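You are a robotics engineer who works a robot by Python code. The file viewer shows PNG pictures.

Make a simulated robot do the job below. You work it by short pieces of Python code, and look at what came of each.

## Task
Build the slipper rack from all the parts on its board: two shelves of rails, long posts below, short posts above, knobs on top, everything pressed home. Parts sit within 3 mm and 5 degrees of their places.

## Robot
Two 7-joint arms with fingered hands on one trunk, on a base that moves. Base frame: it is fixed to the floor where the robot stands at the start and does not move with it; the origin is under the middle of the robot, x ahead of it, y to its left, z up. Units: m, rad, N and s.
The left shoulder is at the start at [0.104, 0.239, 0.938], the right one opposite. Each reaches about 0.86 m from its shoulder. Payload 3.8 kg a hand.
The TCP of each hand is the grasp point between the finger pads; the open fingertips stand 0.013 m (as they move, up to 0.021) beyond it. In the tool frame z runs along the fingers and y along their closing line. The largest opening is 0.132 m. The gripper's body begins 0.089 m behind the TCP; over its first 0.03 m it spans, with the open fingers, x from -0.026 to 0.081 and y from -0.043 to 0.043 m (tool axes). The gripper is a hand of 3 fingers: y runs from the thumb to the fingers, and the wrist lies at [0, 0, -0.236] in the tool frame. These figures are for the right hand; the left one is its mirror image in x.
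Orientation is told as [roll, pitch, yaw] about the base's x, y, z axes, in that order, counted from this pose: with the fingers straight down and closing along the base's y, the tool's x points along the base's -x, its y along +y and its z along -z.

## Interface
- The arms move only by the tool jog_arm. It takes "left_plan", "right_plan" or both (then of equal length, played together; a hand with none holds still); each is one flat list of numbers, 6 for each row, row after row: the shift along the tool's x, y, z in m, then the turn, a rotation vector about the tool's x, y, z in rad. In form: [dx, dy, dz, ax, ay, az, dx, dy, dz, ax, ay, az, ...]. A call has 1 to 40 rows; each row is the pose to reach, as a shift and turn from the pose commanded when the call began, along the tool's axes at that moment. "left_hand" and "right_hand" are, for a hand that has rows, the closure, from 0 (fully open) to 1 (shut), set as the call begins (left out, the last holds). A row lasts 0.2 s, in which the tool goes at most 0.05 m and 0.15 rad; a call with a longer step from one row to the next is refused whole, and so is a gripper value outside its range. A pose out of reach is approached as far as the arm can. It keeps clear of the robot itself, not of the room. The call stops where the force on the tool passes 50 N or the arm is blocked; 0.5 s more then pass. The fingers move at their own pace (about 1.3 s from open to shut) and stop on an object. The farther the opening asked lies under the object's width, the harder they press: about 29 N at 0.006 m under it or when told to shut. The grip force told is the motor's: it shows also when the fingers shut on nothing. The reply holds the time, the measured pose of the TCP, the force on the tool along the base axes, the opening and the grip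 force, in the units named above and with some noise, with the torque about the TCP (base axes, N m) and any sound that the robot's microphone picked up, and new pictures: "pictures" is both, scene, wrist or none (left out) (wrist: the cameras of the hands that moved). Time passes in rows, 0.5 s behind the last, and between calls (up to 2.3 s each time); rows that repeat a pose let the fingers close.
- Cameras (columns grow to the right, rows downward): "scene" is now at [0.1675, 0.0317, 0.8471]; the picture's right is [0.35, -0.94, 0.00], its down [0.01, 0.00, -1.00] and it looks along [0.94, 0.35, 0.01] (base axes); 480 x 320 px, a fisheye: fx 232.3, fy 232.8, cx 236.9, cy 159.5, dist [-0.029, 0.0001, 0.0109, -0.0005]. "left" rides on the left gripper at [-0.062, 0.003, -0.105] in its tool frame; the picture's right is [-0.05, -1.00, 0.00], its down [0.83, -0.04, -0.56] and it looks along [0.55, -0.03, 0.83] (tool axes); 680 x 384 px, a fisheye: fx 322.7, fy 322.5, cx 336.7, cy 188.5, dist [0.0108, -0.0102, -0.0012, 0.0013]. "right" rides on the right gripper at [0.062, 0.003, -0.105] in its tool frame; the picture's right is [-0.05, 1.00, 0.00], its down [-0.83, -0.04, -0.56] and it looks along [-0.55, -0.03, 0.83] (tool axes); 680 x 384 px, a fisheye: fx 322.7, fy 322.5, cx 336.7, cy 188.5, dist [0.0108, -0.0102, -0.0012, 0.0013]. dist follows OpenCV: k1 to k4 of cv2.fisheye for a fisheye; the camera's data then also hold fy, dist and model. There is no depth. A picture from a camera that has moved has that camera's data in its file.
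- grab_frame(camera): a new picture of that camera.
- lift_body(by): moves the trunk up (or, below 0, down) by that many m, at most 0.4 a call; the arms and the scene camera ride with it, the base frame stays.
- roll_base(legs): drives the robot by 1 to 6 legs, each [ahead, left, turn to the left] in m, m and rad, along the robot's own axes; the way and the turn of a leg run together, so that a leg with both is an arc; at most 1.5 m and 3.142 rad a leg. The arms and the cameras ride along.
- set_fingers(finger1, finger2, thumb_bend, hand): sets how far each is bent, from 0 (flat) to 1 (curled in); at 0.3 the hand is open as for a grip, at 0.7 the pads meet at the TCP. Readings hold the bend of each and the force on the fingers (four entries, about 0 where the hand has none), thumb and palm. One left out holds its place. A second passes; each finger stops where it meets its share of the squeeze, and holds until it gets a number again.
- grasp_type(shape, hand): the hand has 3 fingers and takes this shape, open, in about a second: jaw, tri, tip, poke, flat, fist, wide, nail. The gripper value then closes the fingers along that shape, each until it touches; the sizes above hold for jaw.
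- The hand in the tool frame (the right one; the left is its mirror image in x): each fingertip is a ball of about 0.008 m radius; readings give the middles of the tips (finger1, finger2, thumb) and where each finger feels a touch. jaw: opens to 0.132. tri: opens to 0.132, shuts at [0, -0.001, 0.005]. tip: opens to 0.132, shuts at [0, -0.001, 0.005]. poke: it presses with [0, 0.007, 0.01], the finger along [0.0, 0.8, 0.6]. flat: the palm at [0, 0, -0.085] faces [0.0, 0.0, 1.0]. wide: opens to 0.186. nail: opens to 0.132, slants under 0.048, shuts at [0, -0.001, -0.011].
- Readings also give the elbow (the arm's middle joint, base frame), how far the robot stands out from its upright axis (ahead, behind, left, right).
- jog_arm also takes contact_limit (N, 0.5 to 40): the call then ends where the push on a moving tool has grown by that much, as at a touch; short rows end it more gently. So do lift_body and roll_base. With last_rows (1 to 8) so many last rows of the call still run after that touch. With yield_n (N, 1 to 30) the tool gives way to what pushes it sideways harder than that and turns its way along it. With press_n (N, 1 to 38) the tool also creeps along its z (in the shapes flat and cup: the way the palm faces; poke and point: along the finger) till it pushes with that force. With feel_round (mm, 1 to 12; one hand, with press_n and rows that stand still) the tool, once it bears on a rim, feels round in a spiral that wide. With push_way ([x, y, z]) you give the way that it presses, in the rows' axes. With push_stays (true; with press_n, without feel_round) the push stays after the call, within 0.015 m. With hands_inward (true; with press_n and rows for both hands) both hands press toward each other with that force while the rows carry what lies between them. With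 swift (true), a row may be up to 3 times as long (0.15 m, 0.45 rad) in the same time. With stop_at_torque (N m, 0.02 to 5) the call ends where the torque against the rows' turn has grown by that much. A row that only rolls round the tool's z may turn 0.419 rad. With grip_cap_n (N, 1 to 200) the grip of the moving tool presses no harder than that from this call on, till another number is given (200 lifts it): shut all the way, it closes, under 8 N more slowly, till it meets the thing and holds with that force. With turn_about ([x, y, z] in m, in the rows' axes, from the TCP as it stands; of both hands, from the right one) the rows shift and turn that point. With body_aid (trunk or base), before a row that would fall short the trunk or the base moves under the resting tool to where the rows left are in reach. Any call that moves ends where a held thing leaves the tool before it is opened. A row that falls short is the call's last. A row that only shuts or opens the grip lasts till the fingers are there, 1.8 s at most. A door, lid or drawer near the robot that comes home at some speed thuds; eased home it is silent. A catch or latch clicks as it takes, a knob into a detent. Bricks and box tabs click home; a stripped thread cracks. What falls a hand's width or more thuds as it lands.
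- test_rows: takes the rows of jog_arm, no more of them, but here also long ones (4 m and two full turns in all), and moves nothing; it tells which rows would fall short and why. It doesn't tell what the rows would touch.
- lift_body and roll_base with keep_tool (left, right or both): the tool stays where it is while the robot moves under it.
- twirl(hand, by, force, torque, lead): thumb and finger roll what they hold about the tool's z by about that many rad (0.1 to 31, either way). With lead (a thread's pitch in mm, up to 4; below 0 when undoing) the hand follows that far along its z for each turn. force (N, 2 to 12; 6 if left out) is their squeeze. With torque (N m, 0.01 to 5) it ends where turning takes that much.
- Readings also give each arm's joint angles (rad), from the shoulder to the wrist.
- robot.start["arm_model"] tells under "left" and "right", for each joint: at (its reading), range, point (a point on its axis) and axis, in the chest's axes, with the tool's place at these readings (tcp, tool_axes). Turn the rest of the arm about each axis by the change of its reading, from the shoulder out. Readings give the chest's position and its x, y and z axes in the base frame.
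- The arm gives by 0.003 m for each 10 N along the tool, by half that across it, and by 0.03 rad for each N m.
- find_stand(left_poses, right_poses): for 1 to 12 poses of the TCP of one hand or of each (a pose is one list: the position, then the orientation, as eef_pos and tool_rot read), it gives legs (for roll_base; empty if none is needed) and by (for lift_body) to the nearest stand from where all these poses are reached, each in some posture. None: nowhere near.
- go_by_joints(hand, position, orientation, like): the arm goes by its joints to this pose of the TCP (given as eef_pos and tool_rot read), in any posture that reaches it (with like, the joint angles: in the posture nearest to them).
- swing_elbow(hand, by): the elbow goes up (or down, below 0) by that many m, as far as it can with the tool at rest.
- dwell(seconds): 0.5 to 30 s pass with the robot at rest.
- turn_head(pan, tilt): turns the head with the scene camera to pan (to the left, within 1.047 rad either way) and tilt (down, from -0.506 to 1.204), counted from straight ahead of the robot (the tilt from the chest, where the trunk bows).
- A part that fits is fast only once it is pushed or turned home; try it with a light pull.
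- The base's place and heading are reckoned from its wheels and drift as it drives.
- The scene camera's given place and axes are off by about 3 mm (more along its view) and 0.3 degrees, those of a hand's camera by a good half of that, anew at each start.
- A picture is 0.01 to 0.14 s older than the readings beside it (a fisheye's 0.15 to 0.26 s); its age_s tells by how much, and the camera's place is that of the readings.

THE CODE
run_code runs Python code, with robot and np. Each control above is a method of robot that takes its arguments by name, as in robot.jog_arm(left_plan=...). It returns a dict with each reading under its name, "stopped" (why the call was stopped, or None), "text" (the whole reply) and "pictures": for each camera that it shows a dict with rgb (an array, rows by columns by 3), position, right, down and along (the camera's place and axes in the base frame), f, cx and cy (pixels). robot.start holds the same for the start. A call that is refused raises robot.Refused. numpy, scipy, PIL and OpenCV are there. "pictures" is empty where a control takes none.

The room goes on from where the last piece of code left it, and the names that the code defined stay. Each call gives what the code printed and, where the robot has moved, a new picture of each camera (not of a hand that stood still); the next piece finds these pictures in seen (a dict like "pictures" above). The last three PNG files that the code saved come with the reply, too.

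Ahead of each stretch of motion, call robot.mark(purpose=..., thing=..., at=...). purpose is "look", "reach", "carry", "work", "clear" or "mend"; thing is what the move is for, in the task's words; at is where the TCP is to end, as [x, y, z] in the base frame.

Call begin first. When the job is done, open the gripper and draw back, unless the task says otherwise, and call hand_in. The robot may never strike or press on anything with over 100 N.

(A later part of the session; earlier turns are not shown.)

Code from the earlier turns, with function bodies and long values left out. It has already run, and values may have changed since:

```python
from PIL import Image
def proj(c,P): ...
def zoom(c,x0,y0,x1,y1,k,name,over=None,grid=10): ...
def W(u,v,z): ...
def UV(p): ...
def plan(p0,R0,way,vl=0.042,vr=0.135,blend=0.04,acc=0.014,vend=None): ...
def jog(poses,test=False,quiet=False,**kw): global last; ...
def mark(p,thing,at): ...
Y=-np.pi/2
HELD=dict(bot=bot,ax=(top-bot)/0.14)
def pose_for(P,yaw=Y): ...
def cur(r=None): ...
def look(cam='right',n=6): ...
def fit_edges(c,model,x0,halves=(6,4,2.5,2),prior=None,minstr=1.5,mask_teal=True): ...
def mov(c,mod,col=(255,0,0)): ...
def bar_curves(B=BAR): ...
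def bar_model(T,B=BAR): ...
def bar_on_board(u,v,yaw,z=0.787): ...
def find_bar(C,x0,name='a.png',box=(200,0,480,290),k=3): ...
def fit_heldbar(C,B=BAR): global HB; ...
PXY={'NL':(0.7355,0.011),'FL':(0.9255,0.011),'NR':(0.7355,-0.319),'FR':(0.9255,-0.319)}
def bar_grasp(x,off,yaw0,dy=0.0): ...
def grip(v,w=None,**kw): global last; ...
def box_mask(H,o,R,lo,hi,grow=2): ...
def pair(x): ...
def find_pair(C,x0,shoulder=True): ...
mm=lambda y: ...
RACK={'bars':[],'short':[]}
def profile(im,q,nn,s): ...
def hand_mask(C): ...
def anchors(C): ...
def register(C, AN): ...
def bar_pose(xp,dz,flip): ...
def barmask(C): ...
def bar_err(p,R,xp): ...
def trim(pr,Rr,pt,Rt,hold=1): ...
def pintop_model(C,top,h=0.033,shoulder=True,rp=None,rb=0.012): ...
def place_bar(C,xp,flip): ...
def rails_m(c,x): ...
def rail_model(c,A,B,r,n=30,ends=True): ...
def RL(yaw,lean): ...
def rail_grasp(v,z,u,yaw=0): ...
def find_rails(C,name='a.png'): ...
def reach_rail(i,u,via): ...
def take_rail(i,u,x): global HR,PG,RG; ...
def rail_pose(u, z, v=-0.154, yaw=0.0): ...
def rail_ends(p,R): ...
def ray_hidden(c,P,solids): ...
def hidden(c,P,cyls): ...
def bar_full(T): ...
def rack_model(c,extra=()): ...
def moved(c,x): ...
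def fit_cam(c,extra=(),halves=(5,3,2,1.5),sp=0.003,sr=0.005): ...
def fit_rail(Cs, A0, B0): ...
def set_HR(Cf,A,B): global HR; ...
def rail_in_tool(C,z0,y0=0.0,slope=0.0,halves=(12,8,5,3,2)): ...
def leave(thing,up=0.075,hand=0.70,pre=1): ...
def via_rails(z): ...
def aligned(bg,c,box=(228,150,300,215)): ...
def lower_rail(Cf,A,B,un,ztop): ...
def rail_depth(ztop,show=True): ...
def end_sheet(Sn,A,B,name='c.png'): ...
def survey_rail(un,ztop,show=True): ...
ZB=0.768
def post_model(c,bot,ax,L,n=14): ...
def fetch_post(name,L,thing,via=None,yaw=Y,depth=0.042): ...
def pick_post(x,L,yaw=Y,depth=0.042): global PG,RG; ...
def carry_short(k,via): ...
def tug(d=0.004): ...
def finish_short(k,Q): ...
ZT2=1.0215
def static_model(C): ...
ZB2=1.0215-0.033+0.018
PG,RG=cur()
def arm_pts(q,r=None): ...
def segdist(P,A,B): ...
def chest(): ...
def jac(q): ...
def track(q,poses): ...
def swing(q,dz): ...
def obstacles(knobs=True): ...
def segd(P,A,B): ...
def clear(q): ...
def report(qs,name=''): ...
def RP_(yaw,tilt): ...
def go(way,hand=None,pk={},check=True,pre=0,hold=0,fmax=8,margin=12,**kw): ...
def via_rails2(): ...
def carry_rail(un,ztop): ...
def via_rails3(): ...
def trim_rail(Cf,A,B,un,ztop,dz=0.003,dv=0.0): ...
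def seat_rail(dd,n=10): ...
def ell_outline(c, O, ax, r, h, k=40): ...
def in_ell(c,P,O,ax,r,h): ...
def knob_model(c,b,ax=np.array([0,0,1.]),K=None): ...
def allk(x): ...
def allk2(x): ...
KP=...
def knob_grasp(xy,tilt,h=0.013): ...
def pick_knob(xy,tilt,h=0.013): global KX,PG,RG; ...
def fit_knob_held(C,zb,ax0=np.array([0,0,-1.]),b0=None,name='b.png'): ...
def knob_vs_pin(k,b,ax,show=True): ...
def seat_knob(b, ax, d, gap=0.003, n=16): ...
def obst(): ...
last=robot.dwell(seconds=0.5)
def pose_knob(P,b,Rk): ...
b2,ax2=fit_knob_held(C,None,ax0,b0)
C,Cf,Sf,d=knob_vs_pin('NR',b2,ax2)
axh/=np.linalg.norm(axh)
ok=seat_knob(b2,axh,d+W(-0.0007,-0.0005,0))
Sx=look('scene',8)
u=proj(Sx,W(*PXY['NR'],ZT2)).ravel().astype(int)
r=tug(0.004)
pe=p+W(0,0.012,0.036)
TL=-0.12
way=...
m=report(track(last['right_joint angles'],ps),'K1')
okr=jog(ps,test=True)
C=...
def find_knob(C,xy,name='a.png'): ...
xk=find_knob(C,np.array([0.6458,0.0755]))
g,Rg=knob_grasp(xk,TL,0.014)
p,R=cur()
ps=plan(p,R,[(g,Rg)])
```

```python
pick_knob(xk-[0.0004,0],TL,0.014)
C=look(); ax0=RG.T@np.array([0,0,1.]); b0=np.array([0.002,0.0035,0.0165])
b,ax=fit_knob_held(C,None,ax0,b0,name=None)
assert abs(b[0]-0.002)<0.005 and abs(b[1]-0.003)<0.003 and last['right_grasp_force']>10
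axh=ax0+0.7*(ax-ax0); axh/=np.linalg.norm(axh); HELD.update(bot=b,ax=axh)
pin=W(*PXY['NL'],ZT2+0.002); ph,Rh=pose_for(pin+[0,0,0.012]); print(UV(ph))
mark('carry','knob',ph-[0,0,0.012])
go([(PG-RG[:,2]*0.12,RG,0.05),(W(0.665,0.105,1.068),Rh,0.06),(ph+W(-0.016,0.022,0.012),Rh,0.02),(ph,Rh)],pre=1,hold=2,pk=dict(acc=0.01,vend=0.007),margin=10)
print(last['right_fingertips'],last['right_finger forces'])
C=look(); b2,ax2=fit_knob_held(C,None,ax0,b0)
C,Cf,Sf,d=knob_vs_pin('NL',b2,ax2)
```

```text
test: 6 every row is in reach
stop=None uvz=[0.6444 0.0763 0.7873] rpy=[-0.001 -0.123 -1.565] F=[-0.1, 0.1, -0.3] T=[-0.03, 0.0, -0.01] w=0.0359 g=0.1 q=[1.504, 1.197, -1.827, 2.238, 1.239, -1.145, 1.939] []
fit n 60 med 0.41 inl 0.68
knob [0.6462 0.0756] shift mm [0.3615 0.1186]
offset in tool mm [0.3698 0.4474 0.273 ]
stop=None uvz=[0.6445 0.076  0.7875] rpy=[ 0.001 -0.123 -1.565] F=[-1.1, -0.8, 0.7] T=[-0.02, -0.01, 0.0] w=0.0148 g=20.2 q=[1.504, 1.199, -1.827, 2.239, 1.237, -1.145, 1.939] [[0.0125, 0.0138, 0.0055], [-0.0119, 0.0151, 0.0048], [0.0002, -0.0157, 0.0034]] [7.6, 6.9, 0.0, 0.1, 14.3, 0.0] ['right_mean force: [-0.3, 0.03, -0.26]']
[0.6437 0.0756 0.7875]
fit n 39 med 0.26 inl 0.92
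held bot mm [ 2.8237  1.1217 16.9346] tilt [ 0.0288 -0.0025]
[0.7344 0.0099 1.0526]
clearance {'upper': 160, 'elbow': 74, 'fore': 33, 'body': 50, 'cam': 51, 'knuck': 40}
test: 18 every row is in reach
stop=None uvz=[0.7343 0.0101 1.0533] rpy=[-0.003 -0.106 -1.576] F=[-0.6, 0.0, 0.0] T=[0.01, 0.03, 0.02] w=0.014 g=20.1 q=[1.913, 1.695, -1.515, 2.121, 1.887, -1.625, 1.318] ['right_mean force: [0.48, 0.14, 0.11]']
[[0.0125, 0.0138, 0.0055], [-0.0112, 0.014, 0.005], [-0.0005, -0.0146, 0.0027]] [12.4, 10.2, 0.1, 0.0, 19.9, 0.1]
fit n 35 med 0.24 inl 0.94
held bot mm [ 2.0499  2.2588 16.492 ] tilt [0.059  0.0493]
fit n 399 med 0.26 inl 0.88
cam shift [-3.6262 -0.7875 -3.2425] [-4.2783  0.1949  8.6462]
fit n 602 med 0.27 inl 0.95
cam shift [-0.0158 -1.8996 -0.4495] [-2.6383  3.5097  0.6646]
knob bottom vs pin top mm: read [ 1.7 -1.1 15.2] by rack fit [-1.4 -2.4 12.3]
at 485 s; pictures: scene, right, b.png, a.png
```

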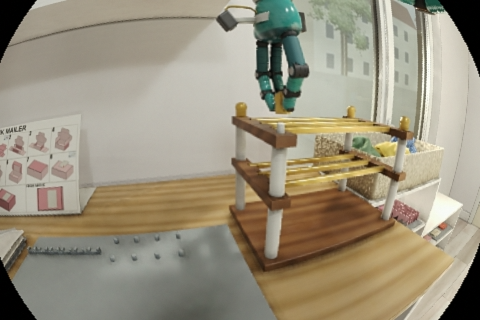

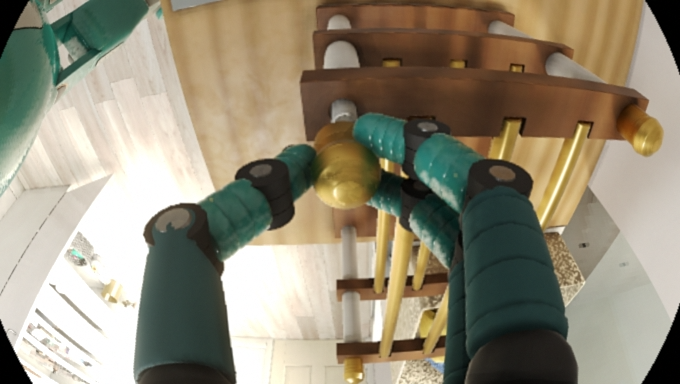

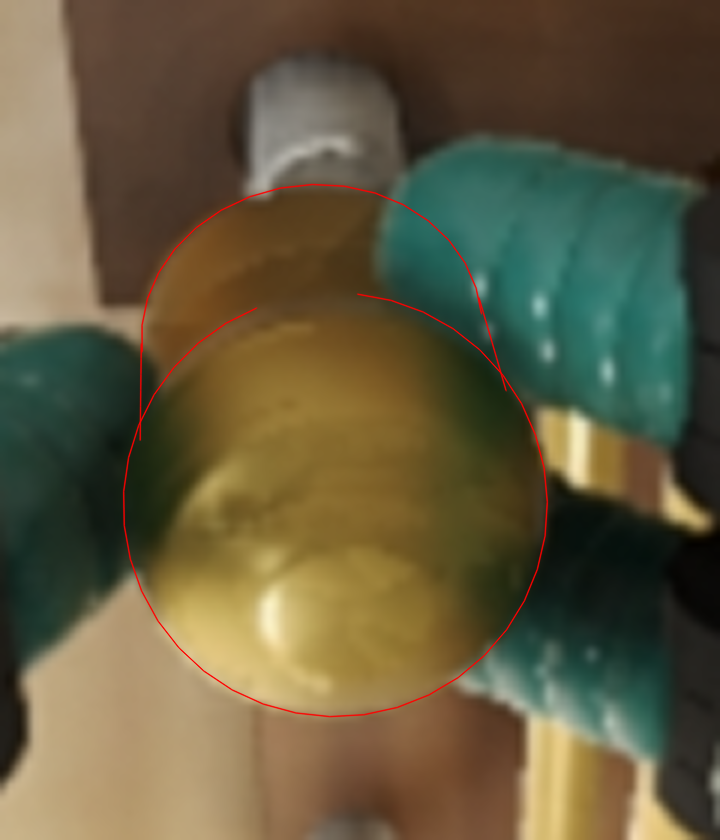

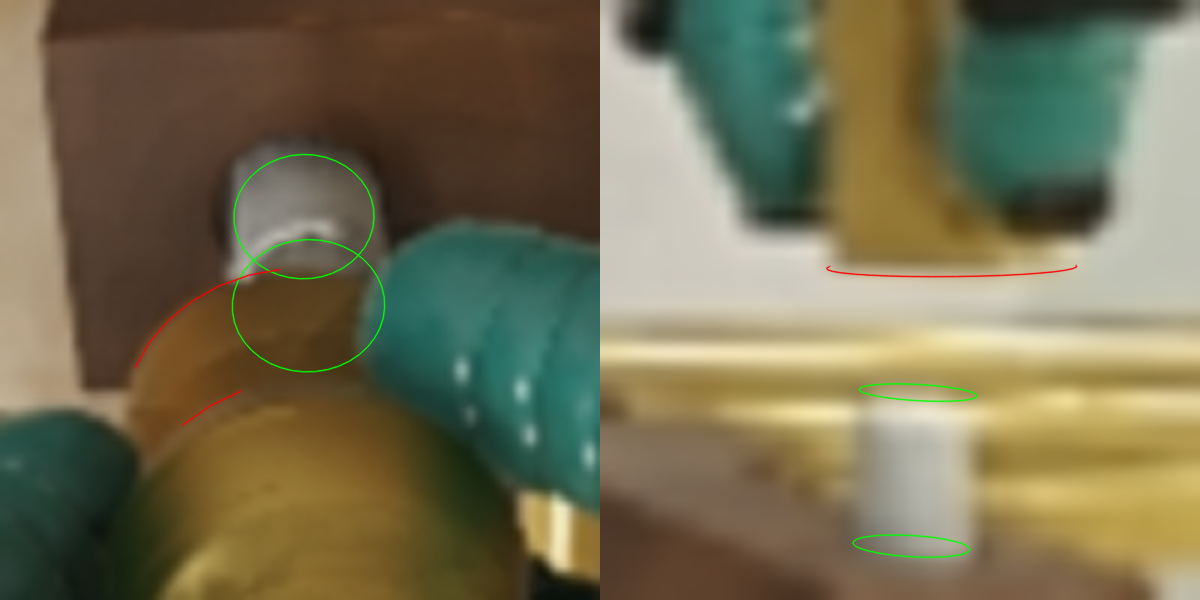

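```python
axh=ax0+0.85*(ax2-ax0); axh[1]=0.03; axh/=np.linalg.norm(axh); print(axh)
ok=seat_knob(b2,axh,d+W(-0.0001,-0.0004,0.0008)); print(ok,last['right_fingertips'],last['right_finger forces'])
if ok: r=tug(0.004)
Sx=look('scene',8); u=proj(Sx,W(*PXY['NL'],ZT2)).ravel().astype(int); zoom(Sx,u[0]-30,u[1]-25,u[0]+30,u[1]+25,13,'a.png',grid=0)
```

```text
[-0.0723  0.03   -0.9969]
test: 3 every row is in reach
stop=None uvz=[0.7362 0.0121 1.0425] rpy=[ 0.034 -0.077 -1.578] F=[-0.3, -0.3, 0.3] T=[0.0, -0.01, 0.0] w=0.014 g=20.6 q=[1.89, 1.716, -1.517, 2.162, 1.845, -1.564, 1.335] []
2.8 s stop=stopped in row 1 (right hand): it sank and bears again, or is held from two sides; the commanded pose is now the measured one uvz=[0.7352 0.0133 1.0247] rpy=[ 0.04  -0.073 -1.58 ] F=[-0.3, -0.6, 1.9] T=[0.01, -0.01, 0.03] w=0.0145 g=28.9 q=[1.85, 1.714, -1.525, 2.182, 1.805, -1.518, 1.349] ['right_mean force: [0.02, -0.42, 3.52]', 'the right tool went since the first touch: [-0.0002, 0.0, -0.0012]', 'heard: snap']
settled uvz=[0.7354 0.013  1.0255] rpy=[ 0.0385 -0.0731 -1.5783]
went down 0.0177 of 0.018
time_s: 488.7
left_eef_pos: [0.2689, 0.6166, 1.3092]
left_tool_rot: [0.004, -0.001, 0.646]
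left_wrist_force: [-0.7, -0.4, 0.1]
left_mean force: [-0.18, -0.12, -0.14]
left_torque: [0.02, 0.01, -0.01]
left_width: 0.1321
left_grasp_force: 0.1
left_shape: jaw
left_bend: [0.3, 0.3, 0.3]
left_finger forces: [0.0, 0.0, 0.0, 0.0, 0.0, 0.0]
left_fingertips: [[-0.0126, 0.0735, 0.0048], [0.012, 0.0744, 0.0047], [-0.0002, -0.0753, 0.0038]]
left_joint angles: [0.286, 2.449, 0.461, 1.602, -0.611, 1.911, -1.096]
left_elbow: [0.0017, 0.5545, 1.425]
right_eef_pos: [0.7264, 0.1143, 1.0247]
right_tool_rot: [0.04
True [[0.0125, 0.0138, 0.0055], [-0.0122, 0.0124, 0.0041], [-0.0005, -0.0146, 0.0027]] [17.6, 14.8, 0.0, 0.1, 29.0, 0.1]
stop=None uvz=[0.7359 0.0123 1.0254] rpy=[ 0.039 -0.073 -1.58 ] F=[-0.8, -0.1, -5.3] T=[0.01, 0.07, -0.02] w=0.0141 g=28.7 q=[1.85, 1.716, -1.525, 2.182, 1.808, -1.52, 1.347] ['right_mean force: [0.29, 0.05, -4.67]']
rose 0.0008
at 490 s; pictures: scene, right, a.png
```

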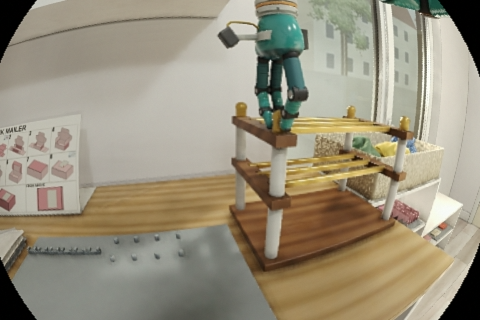

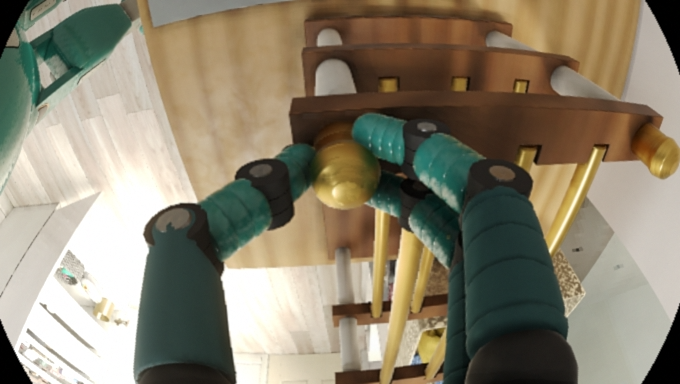

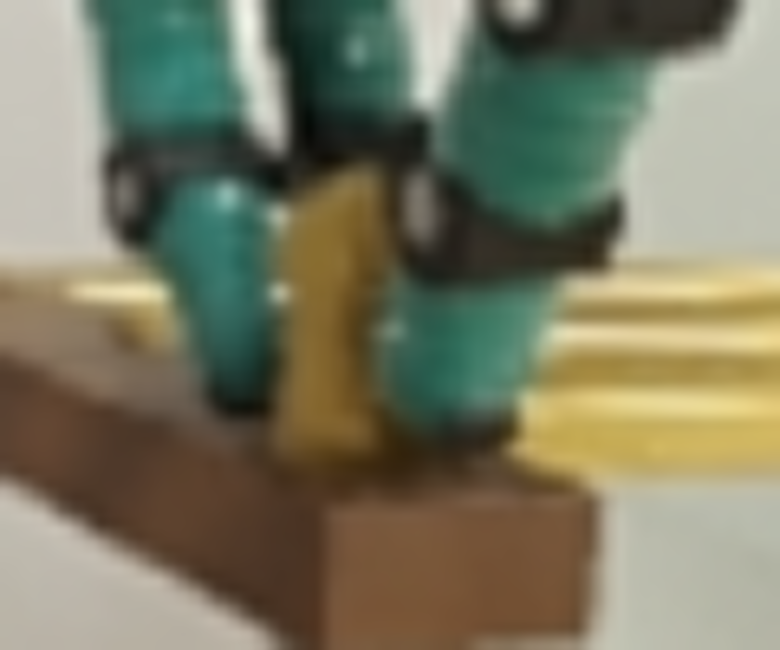

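```python
RACK['knobs'].append('NL'); OB=obst()
p,R=cur(); pf=W(0.70,0.10,1.16)
mark('clear','knob',pf)
go([(p+W(0,0.006,0.05),R)],hand=0.73,pre=1,pk=dict(vend=0.035))
go([(W(0.725,0.04,1.12),RP_(Y,-0.1),0.04),(pf,RP_(Y,-0.15))],hand=0.0,hold=2,pk=dict(acc=0.014,vend=0.01))
C=look(n=10); Sx=look('scene',14)
zoom(Sx,215,85,435,280,6,'a.png',grid=0)
zoom(C,200,0,620,330,3,'b.png',grid=0)
```

```text
test: 5 every row is in reach
stop=None uvz=[0.738  0.02   1.0794] rpy=[ 0.038 -0.072 -1.58 ] F=[-0.9, 0.0, -0.3] T=[-0.02, 0.0, 0.0] w=0.0379 g=0.0 q=[1.929, 1.696, -1.445, 2.112, 1.902, -1.655, 1.335] []
test: 9 every row is in reach
stop=None uvz=[0.6984 0.0988 1.1569] rpy=[-0.002 -0.148 -1.573] F=[-0.1, 0.4, -0.4] T=[-0.01, -0.03, -0.04] w=0.1315 g=0.2 q=[2.103, 1.381, -1.377, 1.946, 2.089, -1.861, 1.562] ['right_mean force: [-0.31, 0.01, -0.34]']
at 495 s; pictures: scene, right, a.png, b.png
```

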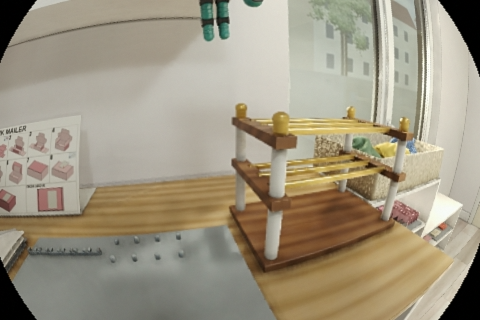

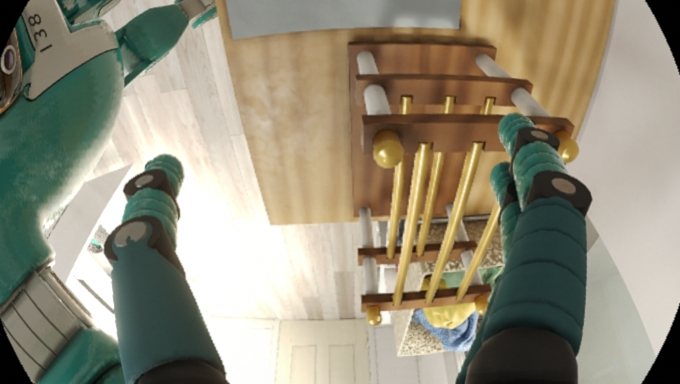

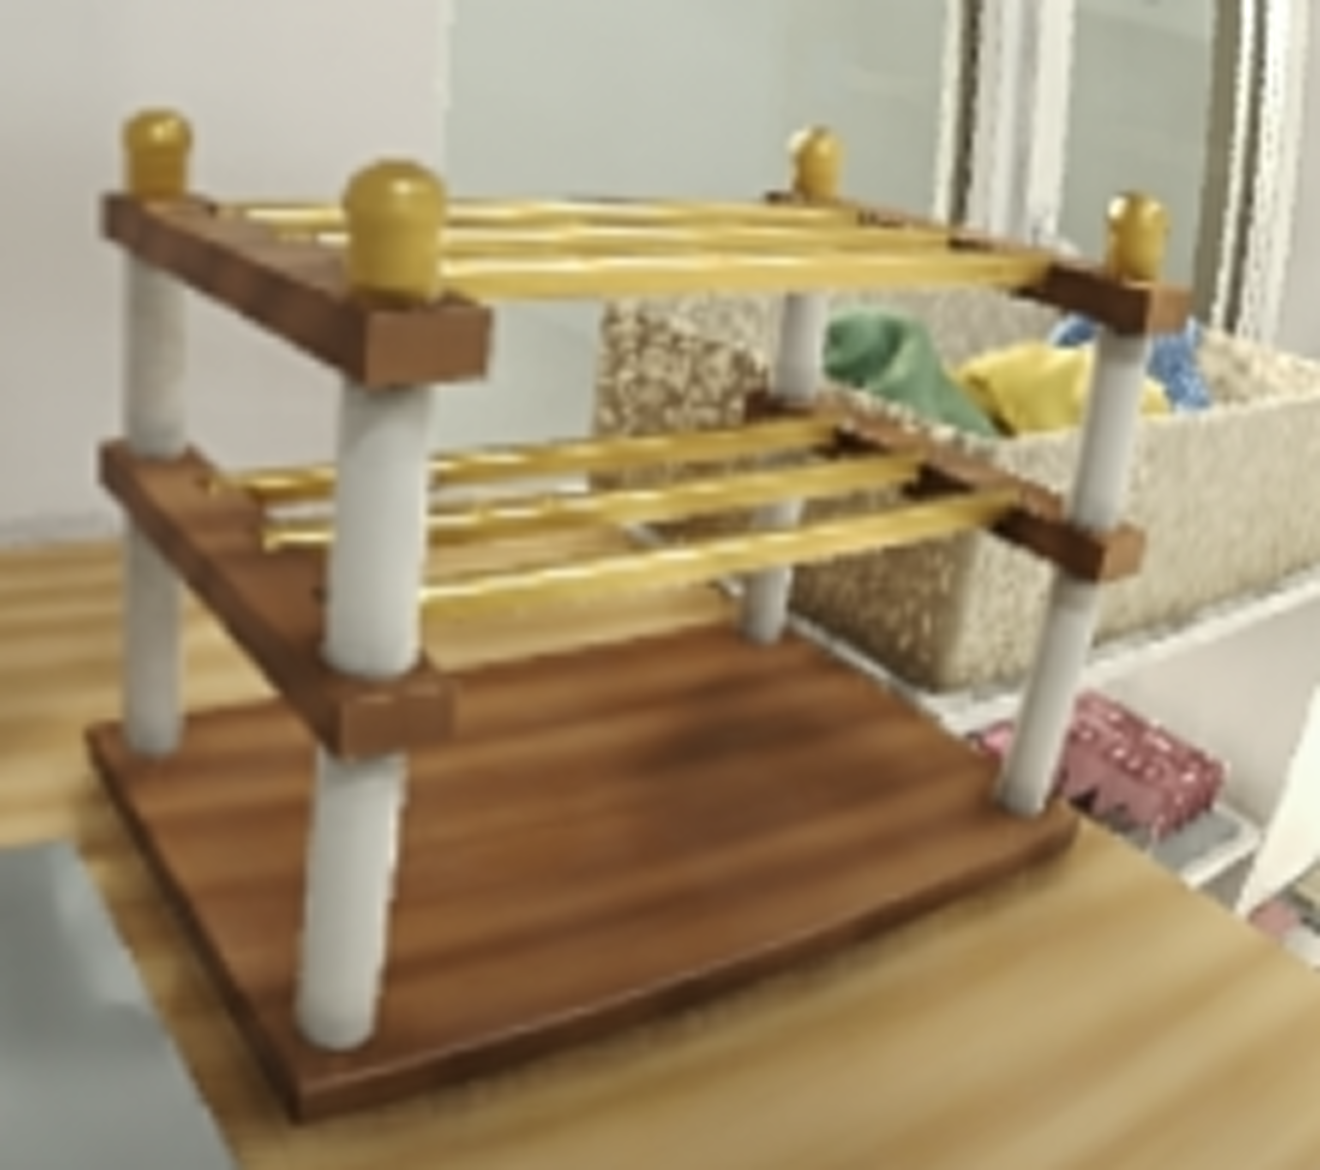

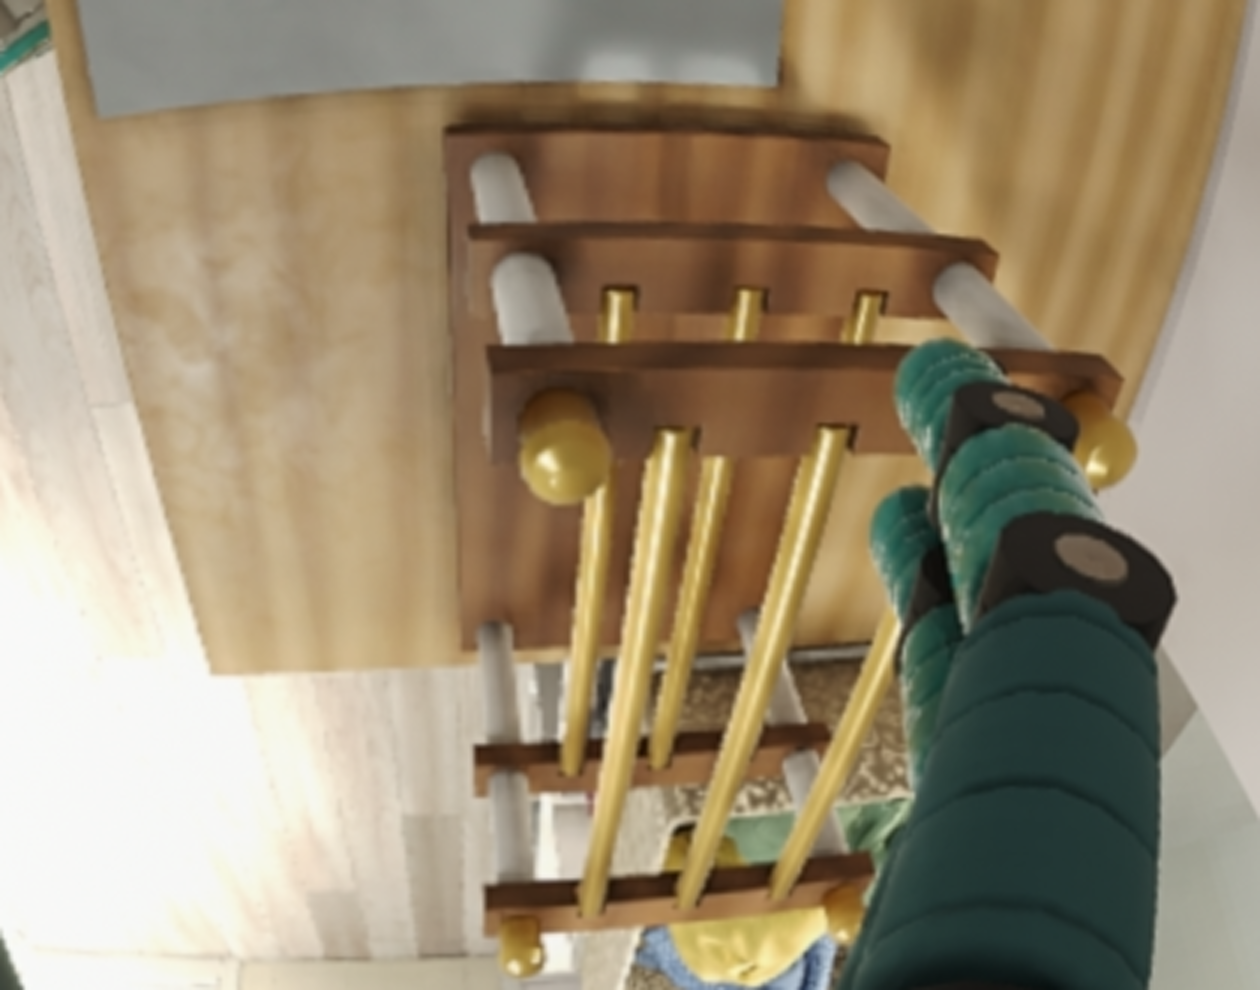

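```python
Sf=fit_cam(Sx,[('cyl',W(*PXY[k],ZB2),W(*PXY[k],ZB2+.034),0.0135) for k in PXY],halves=(3,2,1.5,1.2)); Sf['mask']=None
ov=[]
for k in PXY:
    x=fit_edges(Sf,lambda x:knob_model(Sf,W(*PXY[k],ZB2)+x),[0,0,0],halves=(2,1.5,1.2),prior=[.002,.002,.005],mask_teal=False); print(k,'knob off mm',(UV(x)*1000).round(1))
    ov+=mov(Sf,knob_model(Sf,W(*PXY[k],ZB2)),(255,0,0))
so=rack_model(Sf)[1]
for u,z in RACK['rails']:
    z=0.904 if z<0.95 else 1.0015
    m=rail_model(Sf,W(u,-0.3135,z),W(u,0.0055,z),0.007,n=60,ends=False); ov+=mov(Sf,(m[0],so),(0,0,255))
zoom(Sf,225,95,425,215,7,'a.png',ov,grid=0)
Lc=robot.grab_frame(camera='left')['pictures']['left']; Image.fromarray(Lc['rgb']).resize((1360,768)).save('b.png')
```

```text
fit n 591 med 0.28 inl 0.94
cam shift [-0.4409 -1.8516 -0.5159] [-2.8497  3.5378  0.9808]
fit n 37 med 0.22 inl 0.95
NL knob off mm [11.6 -5.8 -2.5]
fit n 43 med 0.15 inl 1.0
FL knob off mm [ 0.  -0.6 -1.3]
fit n 37 med 0.17 inl 0.95
NR knob off mm [ 0.5  0.4 -2. ]
fit n 24 med 0.27 inl 0.75
FR knob off mm [0.3 0.1 1.1]
at 495 s; pictures: a.png, b.png
```

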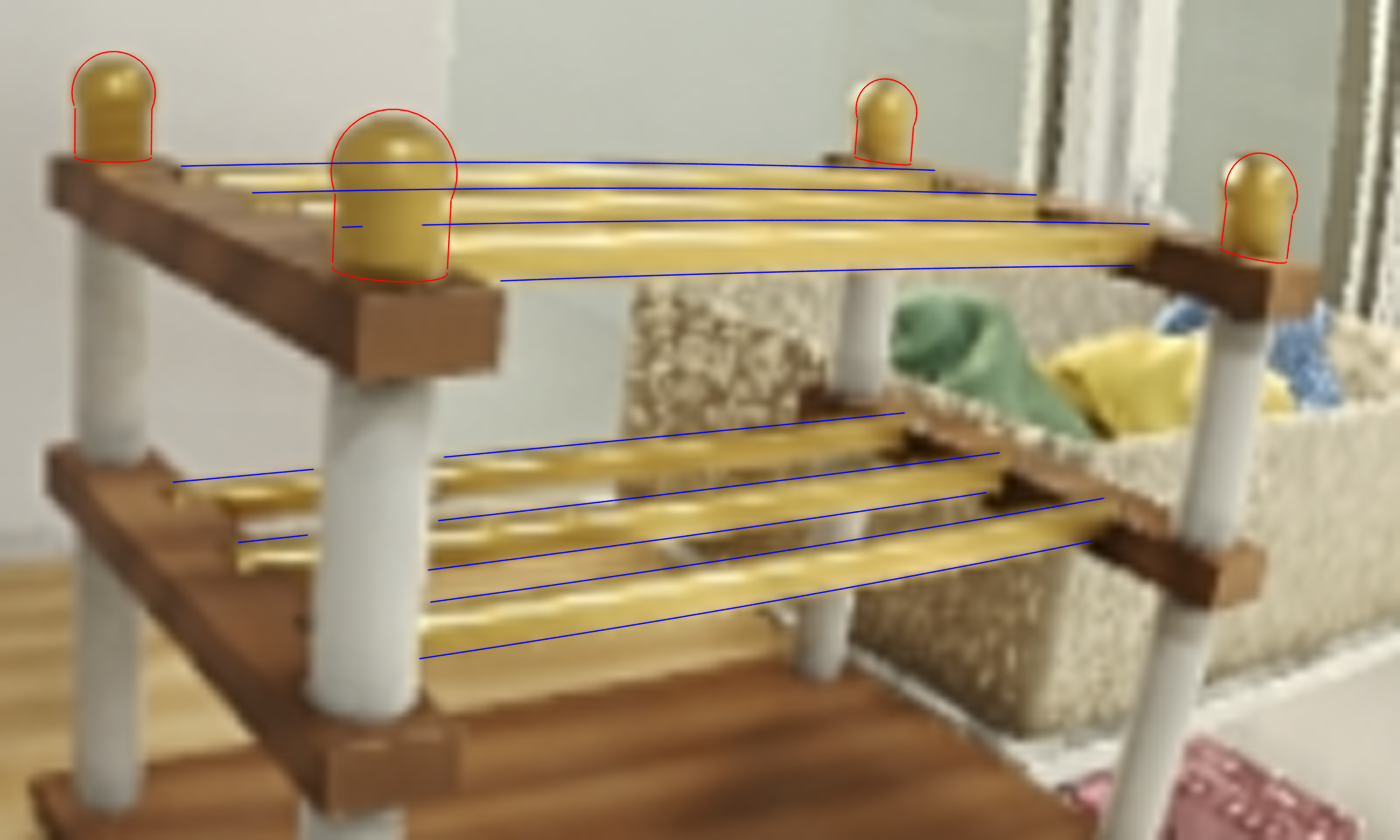

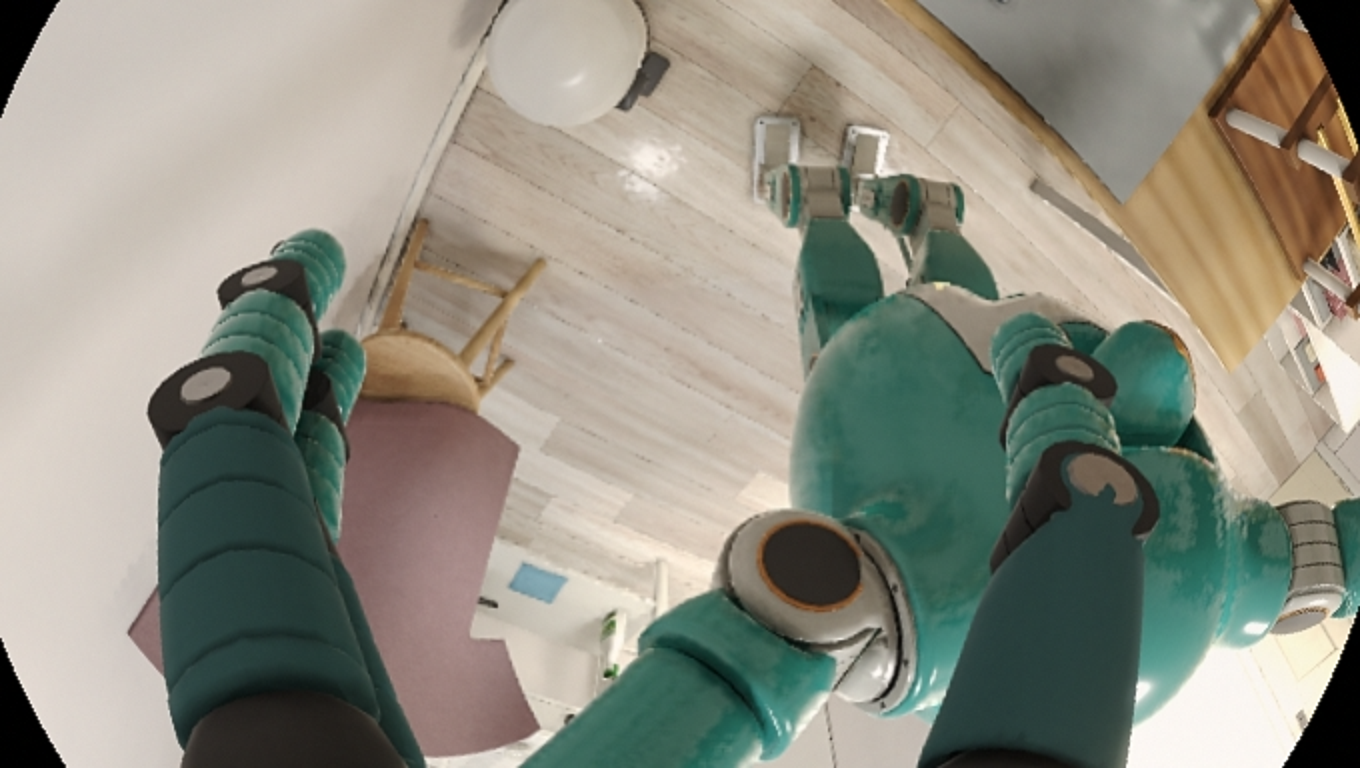

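```python
Cf=fit_cam(C,[('cyl',W(*PXY[k],ZB2),W(*PXY[k],ZB2+.034),0.0135) for k in PXY],sp=0.003,sr=0.004); Cf['mask']=None
x=fit_edges(Cf,lambda x:knob_model(Cf,W(*PXY['NL'],ZB2-0.001)+np.r_[x,0]),[0,0],halves=(3,2,1.5),mask_teal=False); print('NL knob off mm',(UV(np.r_[x,0])*1000).round(1))
zoom(Cf,350,100,450,200,8,'a.png',mov(Cf,knob_model(Cf,W(*PXY['NL'],ZB2))),grid=0)
```

```text
fit n 591 med 0.32 inl 0.88
cam shift [-3.2181 -1.3705 -2.3566] [-1.2433  1.95    6.3122]
fit n 57 med 0.37 inl 0.89
NL knob off mm [ 0.8 -1.4  0. ]
at 495 s; pictures: a.png
```

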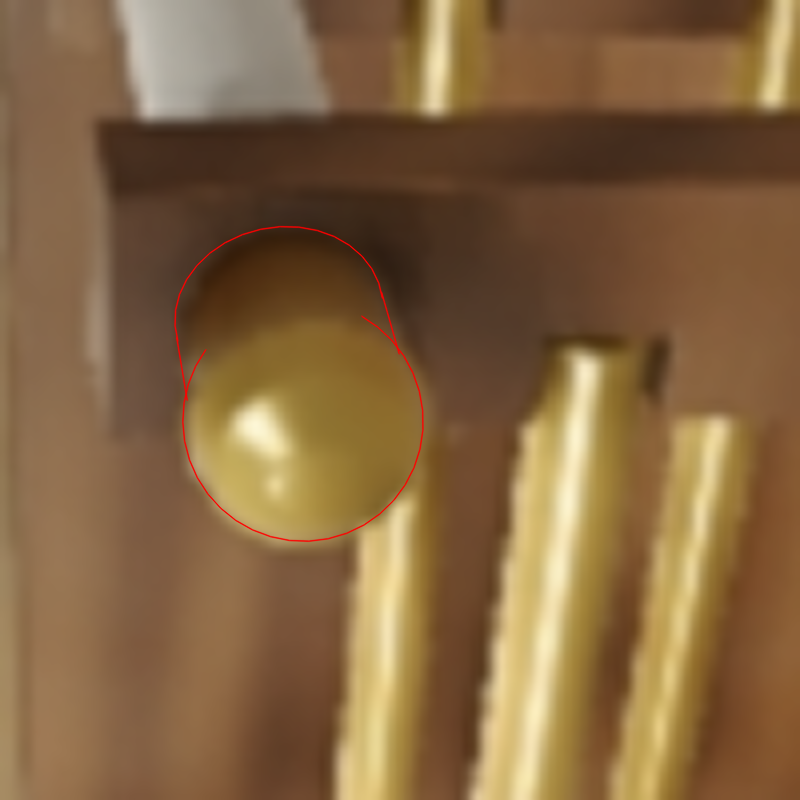

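Request:
hand_in()

```text
Handed in.
```

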